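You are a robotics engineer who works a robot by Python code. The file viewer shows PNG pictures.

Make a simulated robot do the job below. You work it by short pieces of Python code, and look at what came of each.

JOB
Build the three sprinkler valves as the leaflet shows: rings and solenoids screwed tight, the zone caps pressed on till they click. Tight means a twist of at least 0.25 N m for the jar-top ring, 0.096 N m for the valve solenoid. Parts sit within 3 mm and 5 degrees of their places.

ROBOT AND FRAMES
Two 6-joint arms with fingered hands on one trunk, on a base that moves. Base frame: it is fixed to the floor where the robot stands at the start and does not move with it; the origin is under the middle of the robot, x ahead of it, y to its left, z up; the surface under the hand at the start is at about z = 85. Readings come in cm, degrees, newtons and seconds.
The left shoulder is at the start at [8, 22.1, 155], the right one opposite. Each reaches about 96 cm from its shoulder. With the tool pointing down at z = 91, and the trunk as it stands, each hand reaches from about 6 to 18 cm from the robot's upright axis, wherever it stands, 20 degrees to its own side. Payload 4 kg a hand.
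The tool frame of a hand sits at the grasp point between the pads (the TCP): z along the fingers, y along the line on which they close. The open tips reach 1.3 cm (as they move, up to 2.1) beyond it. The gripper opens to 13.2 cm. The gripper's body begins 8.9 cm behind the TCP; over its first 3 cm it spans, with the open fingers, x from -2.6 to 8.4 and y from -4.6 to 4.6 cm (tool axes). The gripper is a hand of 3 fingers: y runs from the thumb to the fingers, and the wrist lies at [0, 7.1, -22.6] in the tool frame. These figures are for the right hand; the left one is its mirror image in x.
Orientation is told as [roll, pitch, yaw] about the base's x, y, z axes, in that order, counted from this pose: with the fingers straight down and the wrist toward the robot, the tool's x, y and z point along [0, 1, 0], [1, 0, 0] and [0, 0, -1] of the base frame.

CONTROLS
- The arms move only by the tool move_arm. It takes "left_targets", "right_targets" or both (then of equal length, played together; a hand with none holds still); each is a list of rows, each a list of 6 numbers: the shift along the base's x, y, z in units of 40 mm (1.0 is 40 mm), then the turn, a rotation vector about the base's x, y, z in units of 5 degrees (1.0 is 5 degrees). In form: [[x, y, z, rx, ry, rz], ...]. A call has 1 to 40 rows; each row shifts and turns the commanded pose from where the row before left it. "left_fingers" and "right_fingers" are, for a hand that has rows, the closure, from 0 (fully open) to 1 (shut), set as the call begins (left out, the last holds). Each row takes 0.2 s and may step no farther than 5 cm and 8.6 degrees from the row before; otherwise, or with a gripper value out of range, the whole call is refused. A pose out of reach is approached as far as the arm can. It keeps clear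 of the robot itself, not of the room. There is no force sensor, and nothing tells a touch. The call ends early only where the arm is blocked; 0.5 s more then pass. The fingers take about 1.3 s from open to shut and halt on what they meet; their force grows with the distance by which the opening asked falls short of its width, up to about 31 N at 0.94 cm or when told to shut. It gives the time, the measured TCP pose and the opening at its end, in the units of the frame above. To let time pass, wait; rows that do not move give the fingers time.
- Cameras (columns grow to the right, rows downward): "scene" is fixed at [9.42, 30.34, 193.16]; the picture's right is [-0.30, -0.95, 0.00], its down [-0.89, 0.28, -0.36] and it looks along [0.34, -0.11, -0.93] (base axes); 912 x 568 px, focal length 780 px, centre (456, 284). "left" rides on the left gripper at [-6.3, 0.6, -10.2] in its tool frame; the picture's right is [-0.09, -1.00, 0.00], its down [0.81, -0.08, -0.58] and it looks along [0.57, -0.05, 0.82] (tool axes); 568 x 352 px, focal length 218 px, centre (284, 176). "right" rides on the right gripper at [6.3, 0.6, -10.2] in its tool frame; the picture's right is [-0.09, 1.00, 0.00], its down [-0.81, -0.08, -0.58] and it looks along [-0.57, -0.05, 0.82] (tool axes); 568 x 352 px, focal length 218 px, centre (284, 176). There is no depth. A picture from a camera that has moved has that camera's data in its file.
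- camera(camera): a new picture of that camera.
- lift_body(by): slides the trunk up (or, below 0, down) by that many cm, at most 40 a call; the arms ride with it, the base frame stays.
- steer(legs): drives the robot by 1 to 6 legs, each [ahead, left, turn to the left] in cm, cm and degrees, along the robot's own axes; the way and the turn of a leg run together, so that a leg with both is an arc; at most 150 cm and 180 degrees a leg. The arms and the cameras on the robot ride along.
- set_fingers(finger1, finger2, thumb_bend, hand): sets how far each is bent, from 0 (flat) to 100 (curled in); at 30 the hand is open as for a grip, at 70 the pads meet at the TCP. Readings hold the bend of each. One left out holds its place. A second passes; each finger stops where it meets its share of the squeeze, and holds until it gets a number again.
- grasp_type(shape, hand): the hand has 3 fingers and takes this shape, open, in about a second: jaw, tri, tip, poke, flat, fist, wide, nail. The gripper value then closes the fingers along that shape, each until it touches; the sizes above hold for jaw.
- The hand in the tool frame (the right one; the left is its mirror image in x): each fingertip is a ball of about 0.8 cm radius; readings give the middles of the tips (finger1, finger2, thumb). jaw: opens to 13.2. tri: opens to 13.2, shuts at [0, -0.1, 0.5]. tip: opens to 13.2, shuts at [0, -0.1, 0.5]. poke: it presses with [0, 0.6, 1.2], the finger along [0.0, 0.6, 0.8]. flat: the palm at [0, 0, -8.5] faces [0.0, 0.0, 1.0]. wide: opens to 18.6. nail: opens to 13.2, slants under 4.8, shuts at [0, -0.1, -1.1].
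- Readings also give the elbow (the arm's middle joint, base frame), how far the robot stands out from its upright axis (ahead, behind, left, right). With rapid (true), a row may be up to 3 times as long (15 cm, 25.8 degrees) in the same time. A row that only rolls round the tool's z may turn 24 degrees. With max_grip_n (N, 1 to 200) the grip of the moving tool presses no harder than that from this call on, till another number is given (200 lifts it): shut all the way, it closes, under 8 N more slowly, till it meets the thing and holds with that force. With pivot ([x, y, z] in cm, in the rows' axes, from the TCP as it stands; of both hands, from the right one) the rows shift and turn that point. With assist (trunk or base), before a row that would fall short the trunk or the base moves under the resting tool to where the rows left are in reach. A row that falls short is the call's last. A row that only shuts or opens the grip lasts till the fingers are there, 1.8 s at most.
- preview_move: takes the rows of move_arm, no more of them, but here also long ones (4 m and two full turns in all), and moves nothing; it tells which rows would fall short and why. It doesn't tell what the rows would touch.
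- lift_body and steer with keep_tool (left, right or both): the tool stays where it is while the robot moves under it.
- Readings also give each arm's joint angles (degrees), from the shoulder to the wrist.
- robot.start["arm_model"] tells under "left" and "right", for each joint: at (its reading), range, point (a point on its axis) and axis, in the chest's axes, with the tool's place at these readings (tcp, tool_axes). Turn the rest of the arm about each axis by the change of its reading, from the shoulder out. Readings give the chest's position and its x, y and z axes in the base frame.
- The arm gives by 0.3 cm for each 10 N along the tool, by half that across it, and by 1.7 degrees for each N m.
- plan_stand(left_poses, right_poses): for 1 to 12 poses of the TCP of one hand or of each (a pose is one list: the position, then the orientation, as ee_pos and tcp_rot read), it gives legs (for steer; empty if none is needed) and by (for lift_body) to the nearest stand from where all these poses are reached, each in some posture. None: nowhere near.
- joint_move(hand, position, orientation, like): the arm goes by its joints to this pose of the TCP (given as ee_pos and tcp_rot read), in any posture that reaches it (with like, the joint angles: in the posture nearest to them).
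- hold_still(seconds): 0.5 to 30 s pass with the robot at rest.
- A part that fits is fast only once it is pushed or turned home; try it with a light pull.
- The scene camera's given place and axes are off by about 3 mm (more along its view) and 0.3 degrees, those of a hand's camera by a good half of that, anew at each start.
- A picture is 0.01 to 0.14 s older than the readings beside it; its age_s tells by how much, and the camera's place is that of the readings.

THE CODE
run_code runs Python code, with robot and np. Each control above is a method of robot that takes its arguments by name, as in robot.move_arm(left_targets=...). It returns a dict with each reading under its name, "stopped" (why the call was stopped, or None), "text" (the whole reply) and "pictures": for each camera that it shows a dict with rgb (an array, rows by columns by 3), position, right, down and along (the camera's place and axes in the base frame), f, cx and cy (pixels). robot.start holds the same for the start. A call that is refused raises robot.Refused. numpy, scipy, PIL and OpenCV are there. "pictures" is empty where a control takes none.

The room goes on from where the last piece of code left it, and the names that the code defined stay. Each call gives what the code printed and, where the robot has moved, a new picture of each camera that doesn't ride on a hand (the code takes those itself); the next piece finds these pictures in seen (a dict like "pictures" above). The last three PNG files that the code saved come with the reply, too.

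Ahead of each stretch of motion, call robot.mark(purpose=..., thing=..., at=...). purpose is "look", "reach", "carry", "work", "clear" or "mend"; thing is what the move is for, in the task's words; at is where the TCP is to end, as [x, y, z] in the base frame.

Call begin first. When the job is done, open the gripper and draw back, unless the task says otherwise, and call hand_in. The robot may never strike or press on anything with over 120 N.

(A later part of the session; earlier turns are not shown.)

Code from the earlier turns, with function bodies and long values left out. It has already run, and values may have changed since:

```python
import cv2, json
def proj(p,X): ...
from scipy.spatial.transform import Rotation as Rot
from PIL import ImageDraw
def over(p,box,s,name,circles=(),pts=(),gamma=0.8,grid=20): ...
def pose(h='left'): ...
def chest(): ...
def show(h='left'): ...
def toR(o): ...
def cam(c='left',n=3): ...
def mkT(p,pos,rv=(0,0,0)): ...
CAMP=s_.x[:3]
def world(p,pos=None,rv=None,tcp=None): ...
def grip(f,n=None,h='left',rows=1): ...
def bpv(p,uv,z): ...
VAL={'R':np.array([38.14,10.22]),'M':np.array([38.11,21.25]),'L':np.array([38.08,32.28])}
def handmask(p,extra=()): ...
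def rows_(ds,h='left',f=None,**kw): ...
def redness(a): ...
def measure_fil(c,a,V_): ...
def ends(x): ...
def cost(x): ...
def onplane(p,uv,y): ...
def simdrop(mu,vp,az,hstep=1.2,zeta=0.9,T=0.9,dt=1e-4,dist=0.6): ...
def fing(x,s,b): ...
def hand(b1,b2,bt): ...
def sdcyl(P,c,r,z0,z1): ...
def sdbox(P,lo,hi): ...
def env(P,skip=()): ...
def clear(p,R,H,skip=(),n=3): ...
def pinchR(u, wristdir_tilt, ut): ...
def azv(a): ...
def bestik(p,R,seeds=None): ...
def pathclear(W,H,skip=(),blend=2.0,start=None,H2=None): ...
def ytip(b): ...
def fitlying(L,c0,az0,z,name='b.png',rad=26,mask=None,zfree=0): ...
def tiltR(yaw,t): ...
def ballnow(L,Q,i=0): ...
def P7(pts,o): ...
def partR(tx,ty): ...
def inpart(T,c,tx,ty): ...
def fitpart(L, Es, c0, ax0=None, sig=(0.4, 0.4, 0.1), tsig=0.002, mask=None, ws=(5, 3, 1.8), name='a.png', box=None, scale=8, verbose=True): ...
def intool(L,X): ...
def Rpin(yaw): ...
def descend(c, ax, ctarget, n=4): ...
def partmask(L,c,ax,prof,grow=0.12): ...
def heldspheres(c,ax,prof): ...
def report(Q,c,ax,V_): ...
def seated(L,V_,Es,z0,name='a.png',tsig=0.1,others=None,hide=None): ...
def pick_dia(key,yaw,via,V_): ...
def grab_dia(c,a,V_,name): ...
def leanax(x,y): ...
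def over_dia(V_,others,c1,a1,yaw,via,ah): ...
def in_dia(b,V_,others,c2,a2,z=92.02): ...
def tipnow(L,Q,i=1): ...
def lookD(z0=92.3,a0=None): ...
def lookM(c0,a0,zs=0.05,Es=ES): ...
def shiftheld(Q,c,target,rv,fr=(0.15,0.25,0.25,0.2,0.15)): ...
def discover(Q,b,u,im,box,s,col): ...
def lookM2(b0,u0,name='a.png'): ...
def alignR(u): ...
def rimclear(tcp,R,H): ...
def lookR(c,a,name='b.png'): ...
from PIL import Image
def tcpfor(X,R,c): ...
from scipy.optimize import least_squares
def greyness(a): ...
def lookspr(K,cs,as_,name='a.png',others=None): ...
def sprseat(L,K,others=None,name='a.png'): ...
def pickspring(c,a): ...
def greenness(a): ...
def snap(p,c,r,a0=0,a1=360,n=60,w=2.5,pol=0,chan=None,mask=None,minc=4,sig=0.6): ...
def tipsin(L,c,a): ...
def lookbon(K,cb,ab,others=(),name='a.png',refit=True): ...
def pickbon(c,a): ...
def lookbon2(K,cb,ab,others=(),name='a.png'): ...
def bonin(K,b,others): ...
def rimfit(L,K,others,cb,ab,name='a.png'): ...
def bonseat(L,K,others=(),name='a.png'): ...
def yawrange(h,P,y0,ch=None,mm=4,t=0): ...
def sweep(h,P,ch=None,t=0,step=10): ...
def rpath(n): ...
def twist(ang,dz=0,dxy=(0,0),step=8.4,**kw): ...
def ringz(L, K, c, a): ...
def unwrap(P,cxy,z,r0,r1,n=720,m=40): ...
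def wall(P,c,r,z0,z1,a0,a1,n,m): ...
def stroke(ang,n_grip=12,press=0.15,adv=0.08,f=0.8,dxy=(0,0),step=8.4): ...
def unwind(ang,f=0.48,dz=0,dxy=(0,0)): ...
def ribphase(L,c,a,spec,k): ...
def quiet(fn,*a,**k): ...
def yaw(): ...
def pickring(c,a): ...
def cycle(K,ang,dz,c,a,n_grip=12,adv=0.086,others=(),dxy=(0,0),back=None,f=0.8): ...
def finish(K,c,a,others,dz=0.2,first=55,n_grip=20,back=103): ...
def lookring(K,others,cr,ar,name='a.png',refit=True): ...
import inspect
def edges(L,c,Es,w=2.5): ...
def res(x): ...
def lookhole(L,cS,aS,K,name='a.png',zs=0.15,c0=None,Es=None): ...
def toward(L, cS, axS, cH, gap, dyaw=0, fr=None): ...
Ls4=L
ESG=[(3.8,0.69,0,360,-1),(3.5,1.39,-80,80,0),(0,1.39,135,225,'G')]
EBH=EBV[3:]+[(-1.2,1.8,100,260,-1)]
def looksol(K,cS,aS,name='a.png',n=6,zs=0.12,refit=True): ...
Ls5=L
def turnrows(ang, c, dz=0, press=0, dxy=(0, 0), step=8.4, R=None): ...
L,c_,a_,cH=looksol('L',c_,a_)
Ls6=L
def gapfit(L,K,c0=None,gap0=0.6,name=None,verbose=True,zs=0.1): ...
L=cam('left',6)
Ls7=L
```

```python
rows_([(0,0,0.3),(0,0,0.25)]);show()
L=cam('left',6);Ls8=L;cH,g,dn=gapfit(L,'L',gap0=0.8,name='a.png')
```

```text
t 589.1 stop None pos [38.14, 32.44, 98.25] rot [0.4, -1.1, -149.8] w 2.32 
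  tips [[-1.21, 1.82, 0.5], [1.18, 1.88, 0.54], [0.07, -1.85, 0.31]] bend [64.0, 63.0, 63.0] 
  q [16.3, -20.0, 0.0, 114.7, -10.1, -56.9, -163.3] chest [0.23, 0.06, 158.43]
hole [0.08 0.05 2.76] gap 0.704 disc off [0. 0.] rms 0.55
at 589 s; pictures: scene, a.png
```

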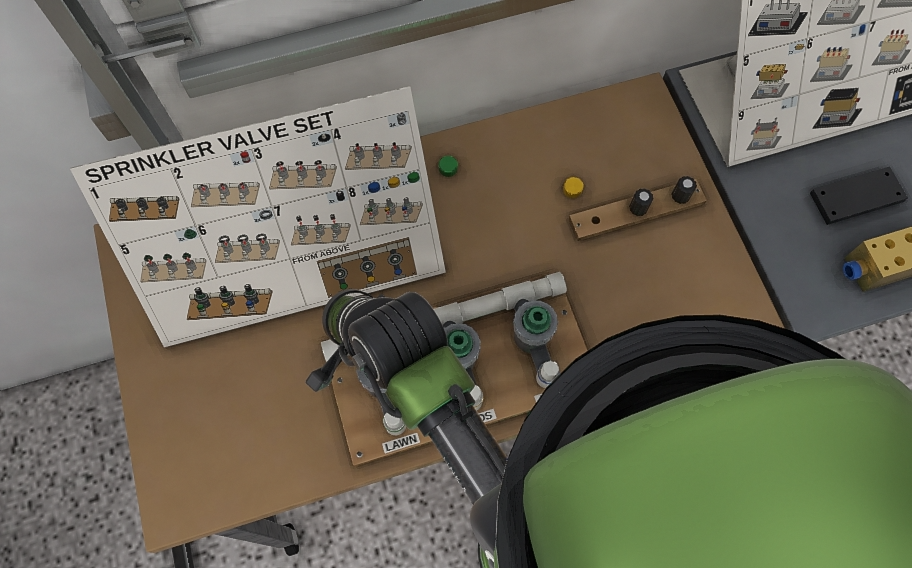

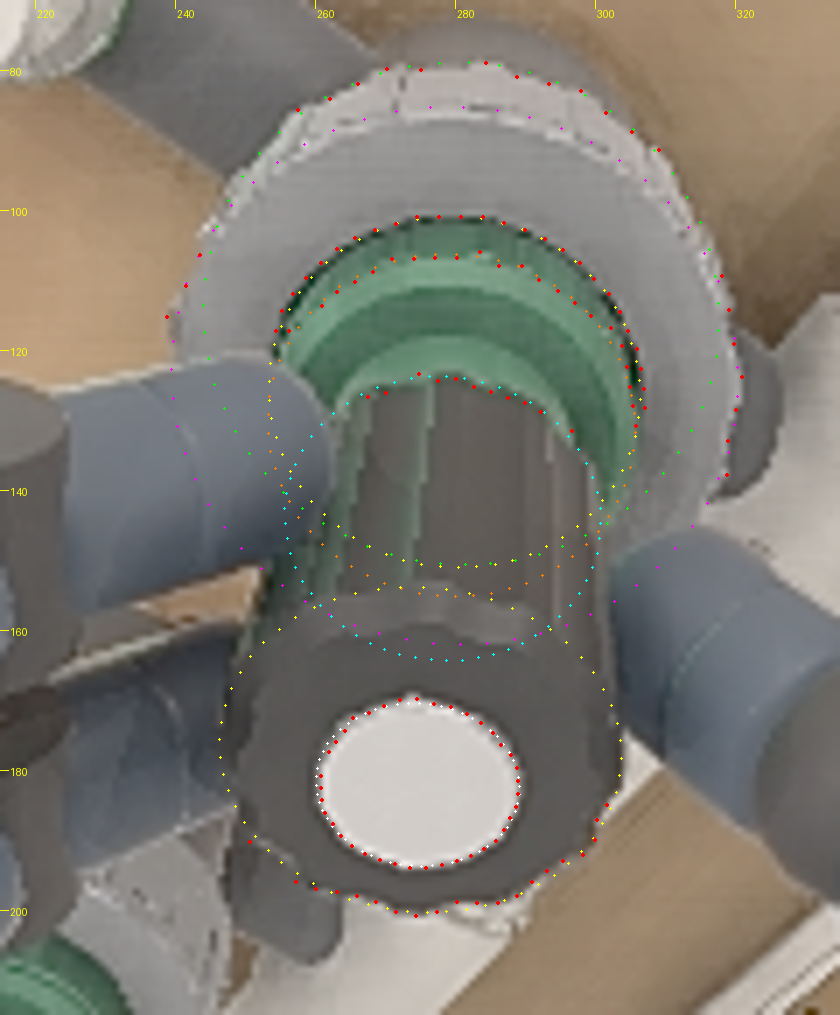

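```python
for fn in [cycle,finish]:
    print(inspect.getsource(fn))
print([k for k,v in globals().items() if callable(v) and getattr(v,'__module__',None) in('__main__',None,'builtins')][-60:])
for l in (Ls5,Ls6,Ls7,Ls8):
    c,g,dn=gapfit(l,'L',gap0=0.75,verbose=False)
    print([ (k,ribphase(l,c-dn*g,dn,[(3.4,1.37,-85,85)],k)) for k in (10,11,12,13,14,16)])
```

```text
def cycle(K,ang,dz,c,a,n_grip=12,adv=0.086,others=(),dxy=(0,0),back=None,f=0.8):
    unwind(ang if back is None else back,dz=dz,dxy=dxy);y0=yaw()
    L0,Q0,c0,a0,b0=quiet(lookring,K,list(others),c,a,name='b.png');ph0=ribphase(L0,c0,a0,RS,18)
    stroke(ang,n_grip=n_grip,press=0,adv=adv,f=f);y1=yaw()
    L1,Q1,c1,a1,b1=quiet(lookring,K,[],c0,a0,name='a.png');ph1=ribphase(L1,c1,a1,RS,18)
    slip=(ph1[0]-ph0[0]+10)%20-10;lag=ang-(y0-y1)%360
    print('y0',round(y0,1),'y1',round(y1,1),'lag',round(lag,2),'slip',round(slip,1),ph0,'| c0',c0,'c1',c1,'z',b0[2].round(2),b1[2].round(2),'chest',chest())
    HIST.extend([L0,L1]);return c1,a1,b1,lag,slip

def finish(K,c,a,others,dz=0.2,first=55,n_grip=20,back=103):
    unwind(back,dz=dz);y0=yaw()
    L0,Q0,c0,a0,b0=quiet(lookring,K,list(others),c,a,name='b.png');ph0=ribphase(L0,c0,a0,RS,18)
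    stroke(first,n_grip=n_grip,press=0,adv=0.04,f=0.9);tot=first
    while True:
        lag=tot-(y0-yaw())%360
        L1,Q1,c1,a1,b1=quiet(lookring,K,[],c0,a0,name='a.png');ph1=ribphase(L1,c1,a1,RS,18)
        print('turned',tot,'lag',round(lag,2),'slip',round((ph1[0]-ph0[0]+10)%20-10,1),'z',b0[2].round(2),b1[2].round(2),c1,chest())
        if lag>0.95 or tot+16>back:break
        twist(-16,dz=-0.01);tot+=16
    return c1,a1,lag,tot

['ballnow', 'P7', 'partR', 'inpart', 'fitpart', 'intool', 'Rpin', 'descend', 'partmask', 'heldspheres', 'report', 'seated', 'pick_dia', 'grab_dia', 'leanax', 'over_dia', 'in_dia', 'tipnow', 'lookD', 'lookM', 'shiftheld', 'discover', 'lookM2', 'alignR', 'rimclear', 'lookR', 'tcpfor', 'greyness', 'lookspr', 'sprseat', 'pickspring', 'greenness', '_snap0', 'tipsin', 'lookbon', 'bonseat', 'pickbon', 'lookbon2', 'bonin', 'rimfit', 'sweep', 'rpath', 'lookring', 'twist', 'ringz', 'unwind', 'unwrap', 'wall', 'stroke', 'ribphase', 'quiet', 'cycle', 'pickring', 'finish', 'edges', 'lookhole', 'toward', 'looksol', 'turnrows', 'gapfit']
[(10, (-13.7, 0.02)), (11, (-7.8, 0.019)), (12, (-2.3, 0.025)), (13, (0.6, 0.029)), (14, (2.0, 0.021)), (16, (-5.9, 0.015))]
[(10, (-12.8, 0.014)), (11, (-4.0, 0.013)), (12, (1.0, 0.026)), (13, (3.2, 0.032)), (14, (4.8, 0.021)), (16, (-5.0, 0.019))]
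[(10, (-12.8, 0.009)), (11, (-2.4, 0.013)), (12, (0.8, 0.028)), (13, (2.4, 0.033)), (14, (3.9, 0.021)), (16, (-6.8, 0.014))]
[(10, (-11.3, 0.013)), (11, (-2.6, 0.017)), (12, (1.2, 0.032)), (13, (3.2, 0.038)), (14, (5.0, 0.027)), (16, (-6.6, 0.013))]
at 589 s; pictures: none, as the robot has not moved
```

```python
WR=np.array([0.09,0.2,0.24,0.24,0.16,0.07]);WR/=WR.sum()
def back_(ang,dz=0,dxy=(0,0),level=False,f=0.67):
    p,R=pose();rv=np.degrees(Rot.from_matrix(toR(yaw())@R.T).as_rotvec()) if level else np.zeros(3)
    return rows_([np.r_[dxy,dz,rv]]+[(0,0,0,0,0,ang*x) for x in WR],f=f)
WF=np.array([0.07,0.15,0.19,0.2,0.19,0.14,0.06]);WF/=WF.sum()
def fwd_(ang,n=8,dz=-0.04,dxy=(0,0),f=0.86):
    return rows_([np.r_[dxy,dz],(0,0,0)]+[(0,0,0,0,0,-ang*x) for x in WF],f=f,max_grip_n=n)
def sollook(K,g,name=None):
    L=cam('left',5);c,g,dn=gapfit(L,K,gap0=g,verbose=False,name=name);ph=ribphase(L,c-dn*g,dn,[(3.4,1.37,-85,85)],12)
    print('yaw',round(yaw(),1),'axis',c.round(2),'gap',round(g,3),'ribs',ph,'tcp',L['tcp'],'chest',chest());return L,c,g,ph[0]
back_(91,dz=-0.4,level=True);show()
L,c,g,ph=sollook('L',0.7,'a.png')
```

```text
t 591.1 stop None pos [38.12, 32.35, 98.08] rot [0.2, 0.1, -59.1] w 4.4 
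  tips [[-1.17, 2.92, 0.47], [1.1, 3.0, 0.59], [-0.01, -3.09, 0.39]] bend [57.0, 57.0, 57.0] 
  q [7.1, -6.6, 0.0, 102.7, -38.9, -109.8, -75.2] chest [0.24, 0.02, 158.5]
yaw -59.1 axis [-0.22  0.09  2.65] gap 0.713 ribs (-1.3, 0.025) tcp [38.12 32.35 98.08] chest [  0.24   0.02 158.5 ]
at 591 s; pictures: scene, a.png
```

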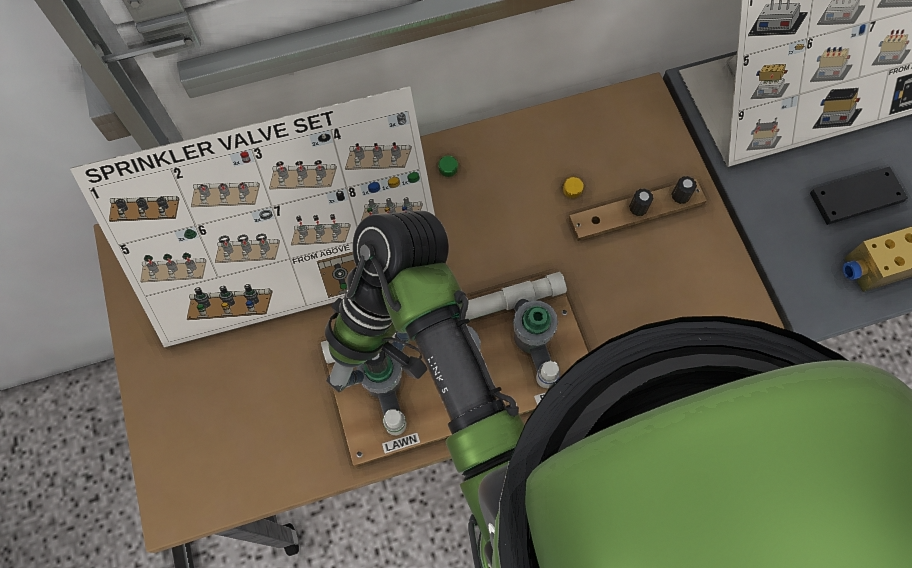

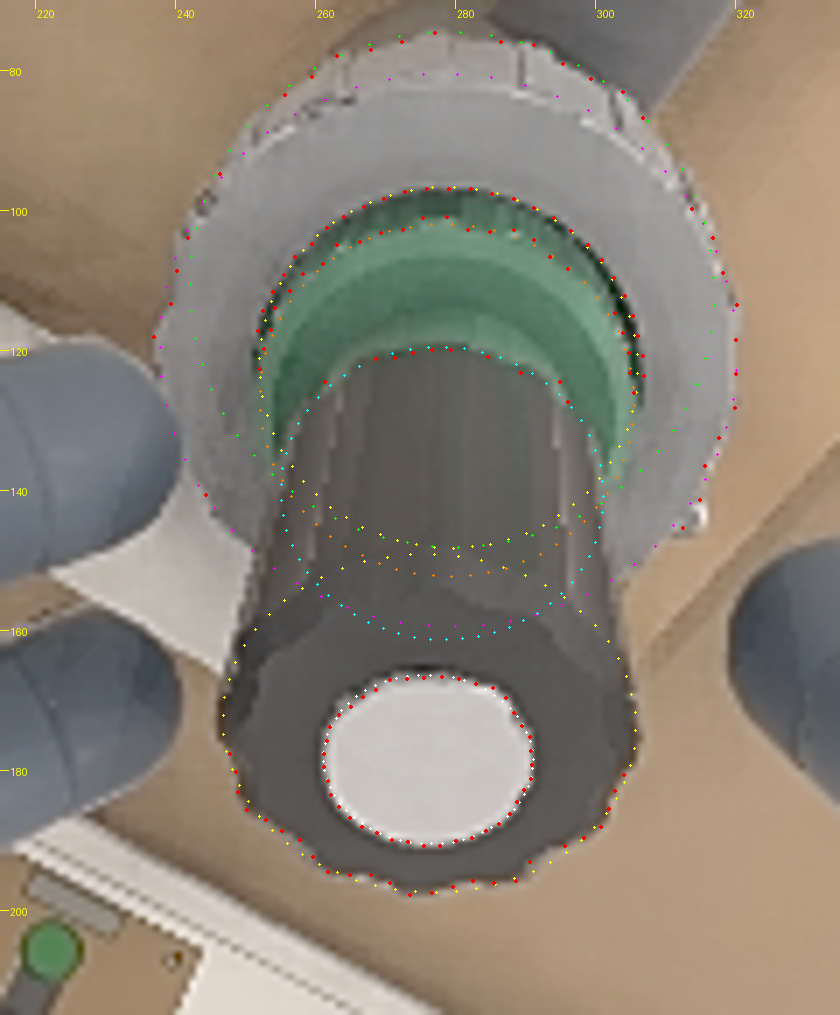

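```python
d=pose()[1]@np.array([c[0],c[1]-0.03,0])
fwd_(91,dxy=d[:2]);L,c,g,ph=sollook('L',g);TOT=88+91
back_(91,dz=-0.03);L,c,g,ph=sollook('L',g)
fwd_(91);TOT+=91;L,c,g,ph=sollook('L',g,'a.png');show()
```

```text
yaw -149.9 axis [0.04 0.01 2.61] gap 0.735 ribs (2.3, 0.021) tcp [38.21 32.27 97.96] chest [  0.28   0.01 158.5 ]
yaw -59.0 axis [0.04 0.1  2.61] gap 0.683 ribs (0.8, 0.032) tcp [37.89 32.31 97.98] chest [  0.25   0.03 158.5 ]
yaw -150.0 axis [0.07 0.02 2.56] gap 0.682 ribs (0.6, 0.032) tcp [38.27 32.38 98.04] chest [  0.28   0.06 158.5 ]
t 599.2 stop None pos [38.27, 32.38, 98.04] rot [-0.2, 0.1, -150.0] w 2.46 
  tips [[-1.14, 1.82, 0.42], [1.17, 1.74, 0.47], [-0.03, -2.01, 0.3]] bend [64.0, 64.0, 63.0] 
  q [15.5, -20.6, 0.0, 114.5, -11.3, -55.1, -162.4] chest [0.28, 0.06, 158.5]
at 599 s; pictures: scene, a.png
```

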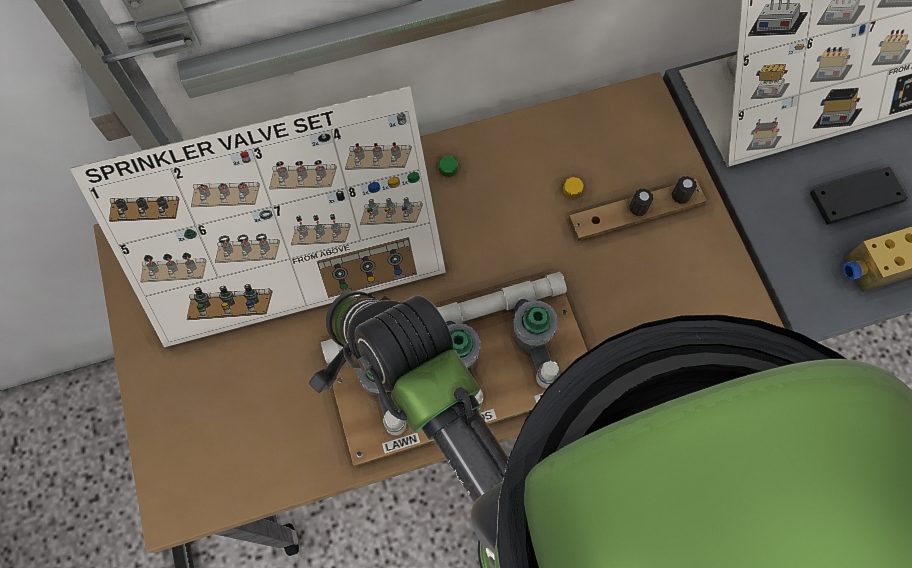

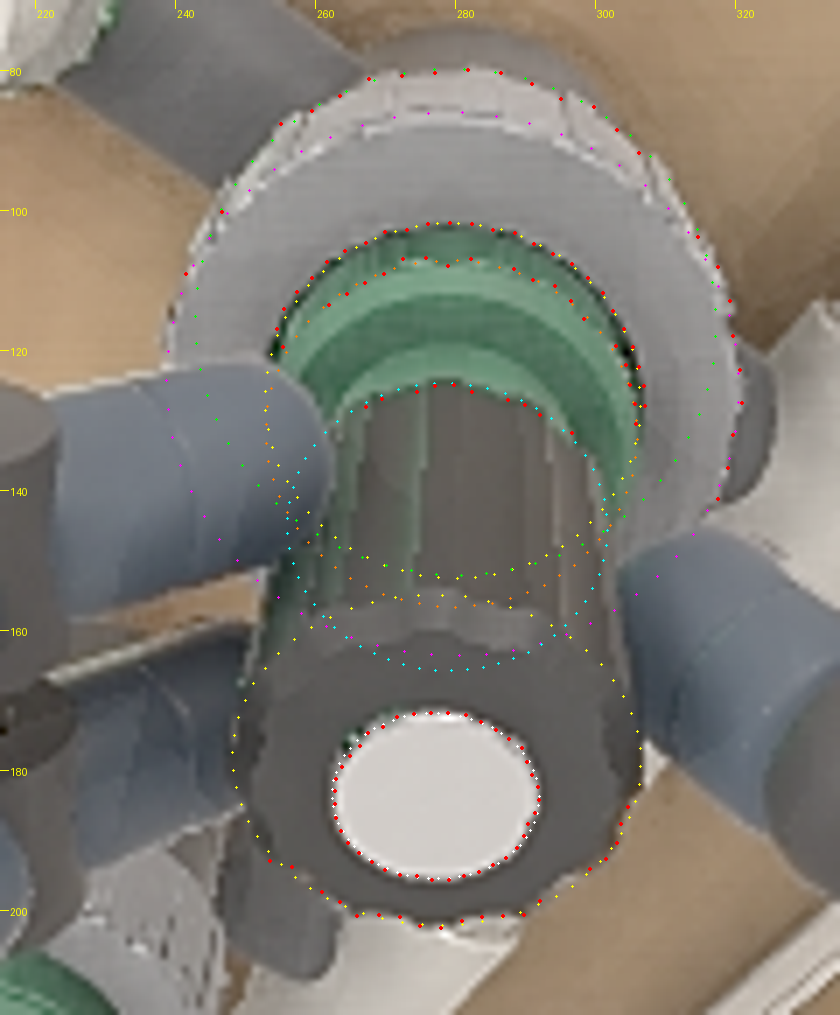

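```python
def camrot(A,B,extra=None):
    # rotation of the hand between two pictures (deg, tool axes) from far-off texture
    m=~(handmask(A)|handmask(B));m[60:215,215:340]=False;m=cv2.erode(m.astype(np.uint8),np.ones((13,13),np.uint8))
    a=cv2.cvtColor(A['rgb'],cv2.COLOR_RGB2GRAY);b=cv2.cvtColor(B['rgb'],cv2.COLOR_RGB2GRAY)
    b=np.clip(b*(a[m>0].mean()/b[m>0].mean()),0,255).astype(np.uint8)
    P=cv2.goodFeaturesToTrack(a,300,0.02,6,mask=m);Q_,st,er=cv2.calcOpticalFlowPyrLK(a,b,P,None,winSize=(13,13),maxLevel=2)
    P=P[st==1];Q_=Q_[st==1];W=world(A);T=mkT(A,CAMP)
    ray=np.array([T['along']+T['right']*(u-284)/218+T['down']*(v-176)/218 for u,v in P]);rw=ray@A['R'].T
    z0=W['position'][2];t=np.where(rw[:,2]<-0.12,(z0-86.0)/np.maximum(-rw[:,2],1e-3),150);X=T['position']+ray*t[:,None]
    def res(x):
        Xb=Rot.from_rotvec(-x[:3]).apply(X-x[3:]);return np.r_[(proj(T,Xb)-Q_).ravel(),x[3:]/0.3]
    s=least_squares(res,np.zeros(6),loss='soft_l1',f_scale=0.2);return np.degrees(s.x[:3]).round(3),s.x[3:].round(2),len(P),np.median(np.abs(s.fun)).round(2)
A=L;grip(0.67);B=cam('left',5);print(camrot(A,B),yaw())
rows_([(0,0,0,0,0,94*x) for x in WR]);L,c,g,ph=sollook('L',g);A0=L
fwd_(96);TOT+=96;L,c,g,ph=sollook('L',g,'a.png');show()
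```

```text
(array([-0.16,  0.09, -0.14]), array([0.04, 0.14, 0.07]), 300, np.float64(0.19)) -149.79999999999998
yaw -55.9 axis [-0.    0.05  2.5 ] gap 0.628 ribs (-0.6, 0.027) tcp [37.9  32.29 97.94] chest [  0.24   0.01 158.5 ]
yaw -151.8 axis [0.07 0.01 2.49] gap 0.58 ribs (0.6, 0.02) tcp [38.14 32.29 97.93] chest [  0.28   0.06 158.5 ]
t 605.4 stop None pos [38.14, 32.29, 97.93] rot [-0.1, 0.1, -151.8] w 2.38 
  tips [[-1.19, 1.71, 0.41], [1.17, 1.8, 0.5], [0.0, -2.05, 0.37]] bend [65.0, 64.0, 63.0] 
  q [16.0, -20.8, 0.0, 114.4, -9.7, -54.5, -165.1] chest [0.28, 0.06, 158.5]
at 605 s; pictures: scene, a.png
```

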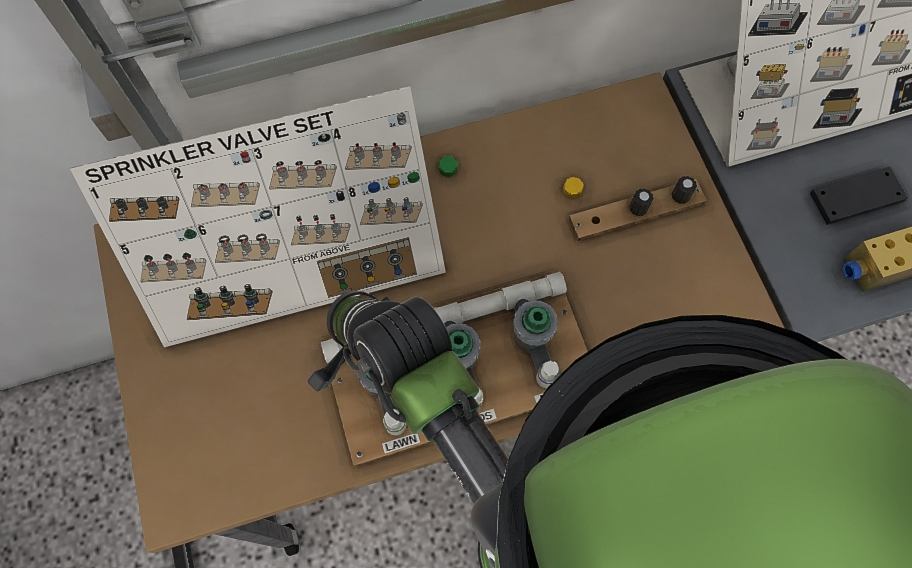

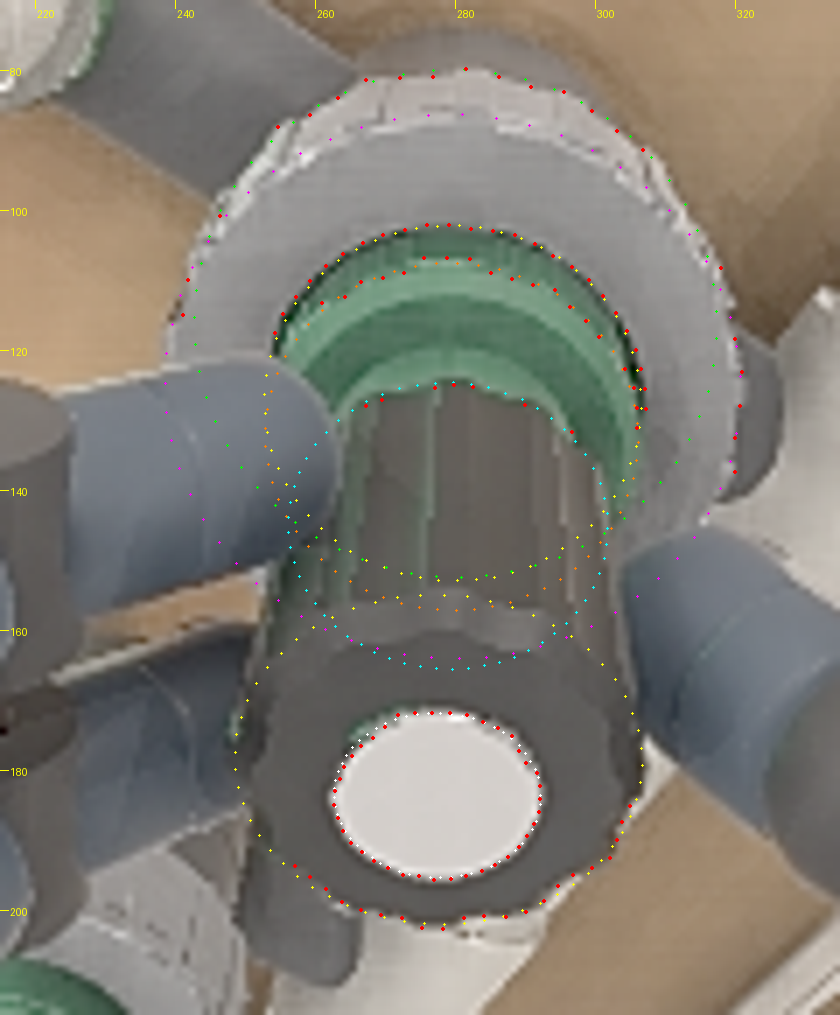

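```python
def solcycles(K,g,n,ang=96,ng=8,dz=-0.045,gstop=0.06):
    global TOT
    for i in range(n):
        back_(ang);L0,c0,g0,p0=quiet(sollook,K,g)
        d=pose()[1]@np.array([c0[0]-0.02,c0[1]-0.05,0]);d=d[:2] if np.hypot(*d[:2])>0.1 else (0,0)
        y0=yaw();fwd_(ang,n=ng,dz=dz,dxy=d);TOT+=ang;L1,c1,g1,p1=quiet(sollook,K,g0-0.04,'a.png');g=g1
        slip=(p1-p0+15)%30-15;print(TOT,'gap',round(g0,2),round(g1,2),'ribs',p0,p1,'slip',round(slip,1),'lag',round(ang-(y0-yaw())%360,2),'axis',c0.round(2),c1.round(2),'chest',chest()[0])
        if abs(slip)>4 or g1<gstop:break
    return L1,g
L,g=solcycles('L',g,5)
```

```text
462 gap 0.55 0.52 ribs -4.7 -3.9 slip 0.8 lag -0.4 axis [0.07 0.08 2.43] [0.03 0.05 2.39] chest 0.27
558 gap 0.55 0.47 ribs -8.9 -4.8 slip 4.1 lag 0.3 axis [-0.05  0.07  2.43] [-0.03 -0.01  2.34] chest 0.28
at 617 s; pictures: scene, a.png
```

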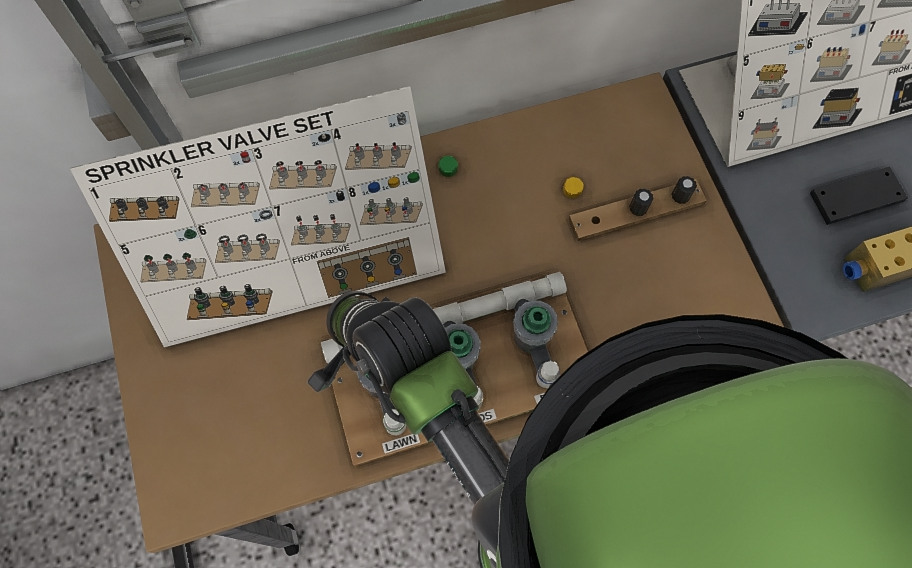

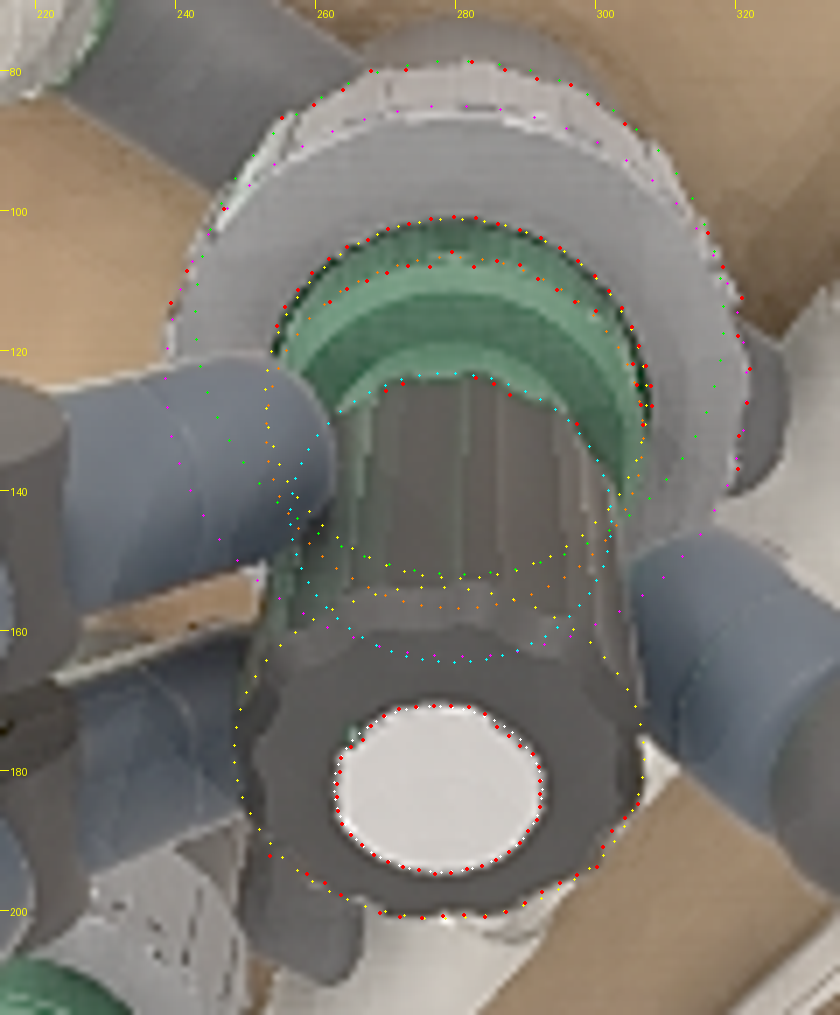

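```python
def solpolar(L,c,g,h=3.45,r0=0.9,r1=1.7):
    dn=L['R'].T@np.array([0,0,-1.]);q=inpart(mkT(L,CAMP),c-dn*g,dn[0]/dn[2],dn[1]/dn[2]);th=np.radians(np.arange(-180,180,0.5));rr=np.linspace(r1,r0,100)
    X=np.stack([np.outer(rr,np.cos(th)),np.outer(rr,np.sin(th)),np.full((100,720),h)],-1).reshape(-1,3);uv=proj(q,X).reshape(100,720,2).astype(np.float32)-0.5
    return cv2.remap(L['rgb'],uv[...,0],uv[...,1],cv2.INTER_CUBIC)
ims=[]
for l in (Ls8,B,A0,L):
    c,g_,dn=gapfit(l,'L',gap0=0.6,verbose=False);ims+= [solpolar(l,c,g_),solpolar(l,c,g_,0)]
a=np.vstack(ims);a=(255*(a/255.)**0.55).astype(np.uint8);Image.fromarray(a).resize((1440,1200),Image.BICUBIC).save('a.png')
```

```text
at 617 s; pictures: a.png
```

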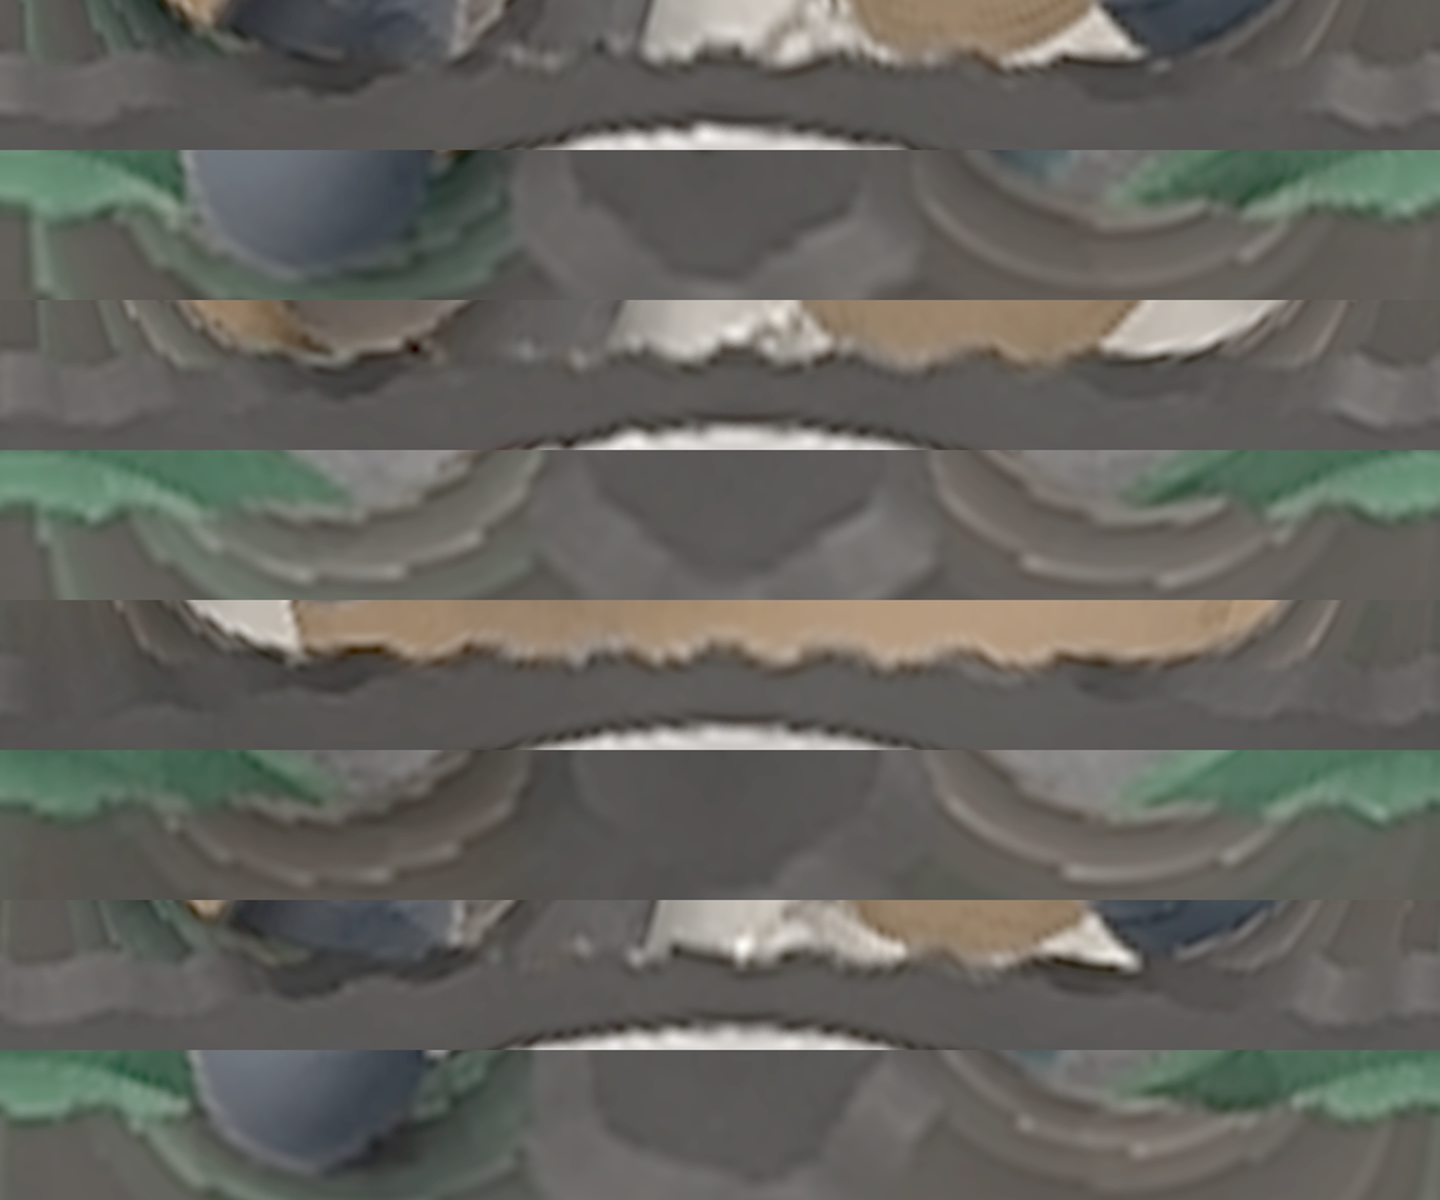

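```python
def solopen(K,g,name='a.png'):
    L=cam('left',5);c,g,dn=gapfit(L,K,gap0=g,verbose=False,name=name);ph=ribphase(L,c-dn*g,dn,[(3.45,1.37,-75,75)],12)
    SH.append(L);return L,c,g,ph[0]-0*yaw(),ph[1]
SH=[]
def solrun(K,g,ph,n,ang=96,ng=8,dz=-0.045,first=False,gstop=0.03,c=None):
    # starts closed at the stroke's end (first) or open at the stroke's start; ends open at the start
    global TOT
    for i in range(n):
        if not(first and i==0):
            d=pose()[1]@np.array([c[0]-0.02,c[1]-0.05,0]);d=d[:2] if np.hypot(*d[:2])>0.11 else (0,0)
            fwd_(ang,n=ng,dz=dz,dxy=d);TOT+=ang
        back_(ang);L,c,g,p1,amp=solopen(K,g-0.04)
        dv=None if ph is None else (p1-ph+(ang-2)+15)%30-15
        print(TOT,'gap',round(g,2),'ribs',p1,amp,'short by',None if dv is None else round(dv,1),'axis',c.round(2),'yaw',round(yaw(),1));ph=p1
        if (dv is not None and abs(dv)>3.2) or g<gstop:break
    return L,c,g,ph
L,c,g,ph=solrun('L',0.5,-8.9,6,first=True)
```

```text
558 gap 0.47 ribs -13.2 0.037 short by -0.3 axis [-0.    0.03  2.36] yaw -55.9
654 gap 0.42 ribs 14.1 0.041 short by 1.3 axis [0.01 0.07 2.29] yaw -55.8
750 gap 0.3 ribs 8.0 0.041 short by -2.1 axis [-0.01  0.09  2.24] yaw -56.1
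846 gap 0.28 ribs 3.5 0.043 short by -0.5 axis [0.   0.1  2.23] yaw -56.1
942 gap 0.25 ribs 1.2 0.043 short by 1.7 axis [-0.07  0.11  2.2 ] yaw -55.9
1038 gap 0.18 ribs -2.0 0.036 short by 0.8 axis [-0.06  0.06  2.22] yaw -56.1
at 649 s; pictures: scene, a.png
```

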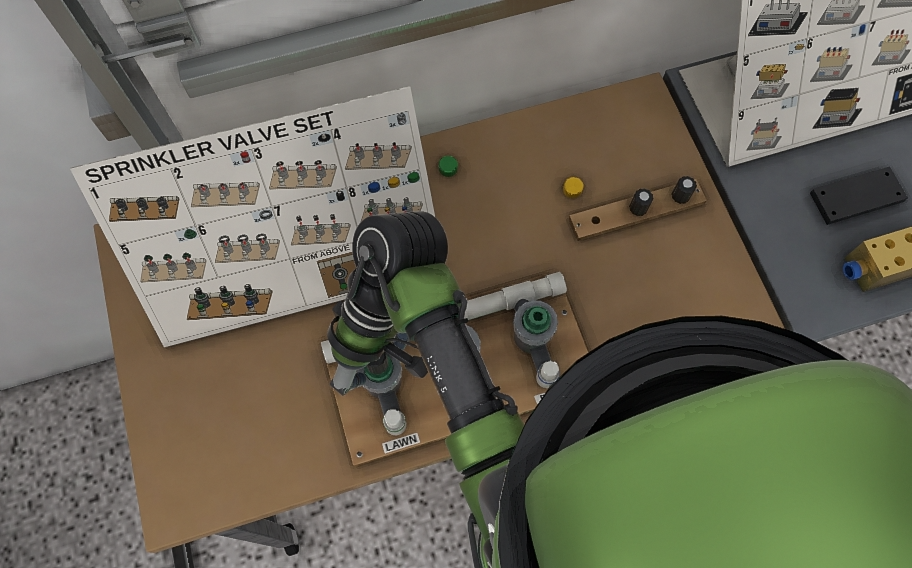

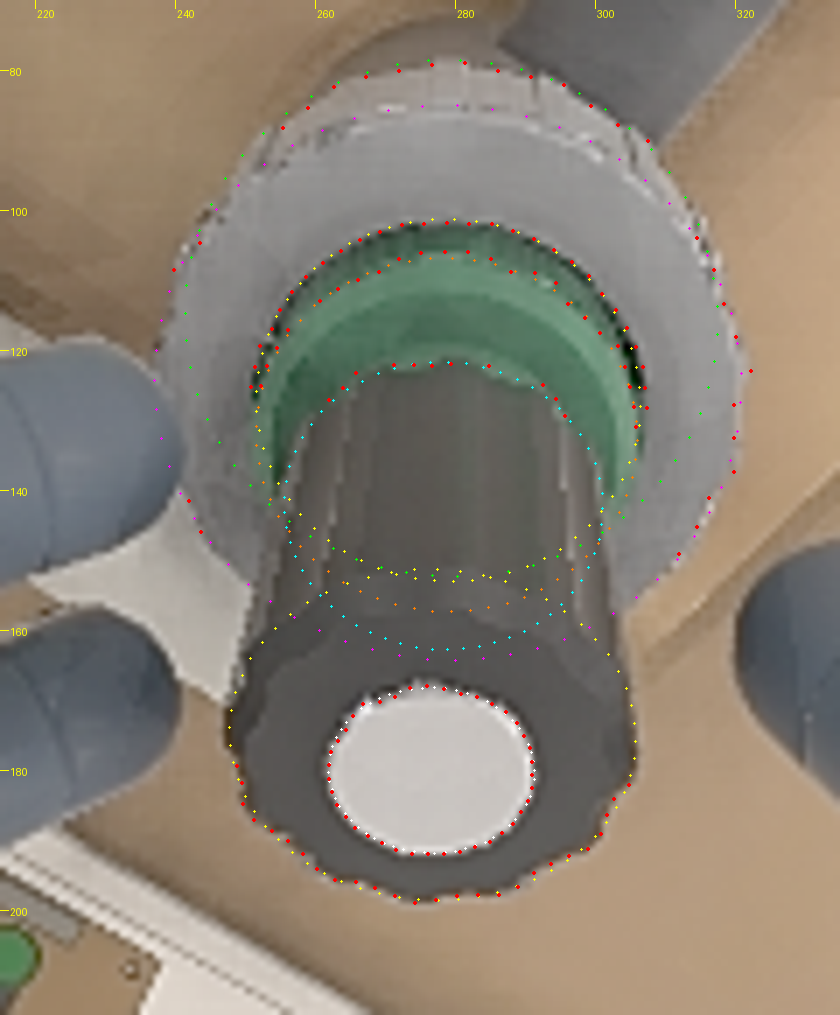

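```python
L,c,g,ph=solrun('L',g,ph,4,c=c,gstop=-0.06)
```

```text
1134 gap 0.12 ribs -5.9 0.042 short by 0.1 axis [-0.12  0.07  2.08] yaw -56.3
1230 gap 0.14 ribs -7.3 0.036 short by 2.6 axis [0.02 0.04 2.09] yaw -56.0
1326 gap 0.11 ribs -6.7 0.038 short by 4.6 axis [0.12 0.02 2.02] yaw -56.0
at 665 s; pictures: scene, a.png
```

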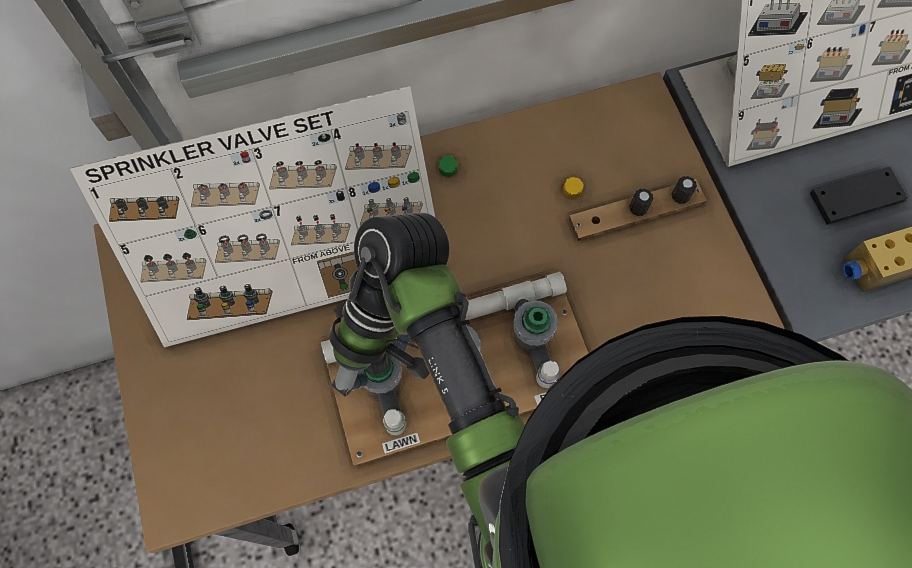

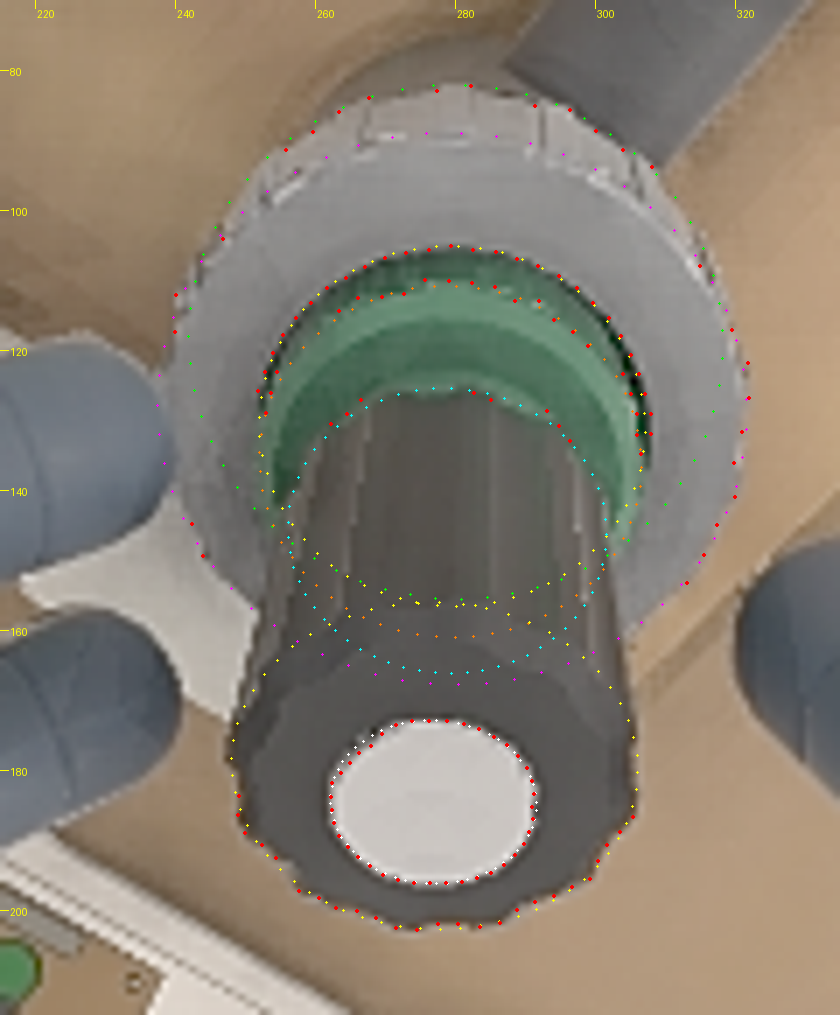

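```python
robot.mark(purpose='work',thing='tighten the left solenoid',at=[38.0,32.3,97.5])
d=pose()[1]@np.array([c[0]-0.02,c[1]-0.05,0])
rows_([np.r_[d[:2],0],(0,0,0)],f=0.9,max_grip_n=15);A,c,g,p0,_=solopen('L',g);y0=yaw();show()
rows_([(0,0,0,0,0,-a) for a in (3,6,6,3)]);B,c1,g1,p1,_=solopen('L',g);print('lag',18-(y0-yaw()),'ribs',p0,p1,g,g1);show()
```

```text
t 667.0 stop None pos [37.81, 32.12, 97.52] rot [0.1, -0.2, -56.2] w 2.3 
  tips [[-1.26, 1.79, 0.4], [1.2, 1.9, 0.41], [0.0, -1.94, 0.34]] bend [65.0, 63.0, 63.0] 
  q [7.3, -6.5, 0.0, 101.7, -37.7, -110.8, -72.3] chest [0.22, -0.03, 158.45]
lag 0.799999999999983 ribs -6.9 10.2 0.18957078974219488 0.10264169609474869
t 668.3 stop None pos [37.93, 32.17, 97.51] rot [-0.3, 0.0, -73.4] w 2.34 
  tips [[-1.21, 1.72, 0.38], [1.26, 1.75, 0.4], [0.0, -1.91, 0.31]] bend [64.0, 64.0, 63.0] 
  q [6.1, -9.2, 0.0, 104.3, -40.0, -100.7, -85.3] chest [0.2, 0.02, 158.46]
at 668 s; pictures: scene, a.png
```

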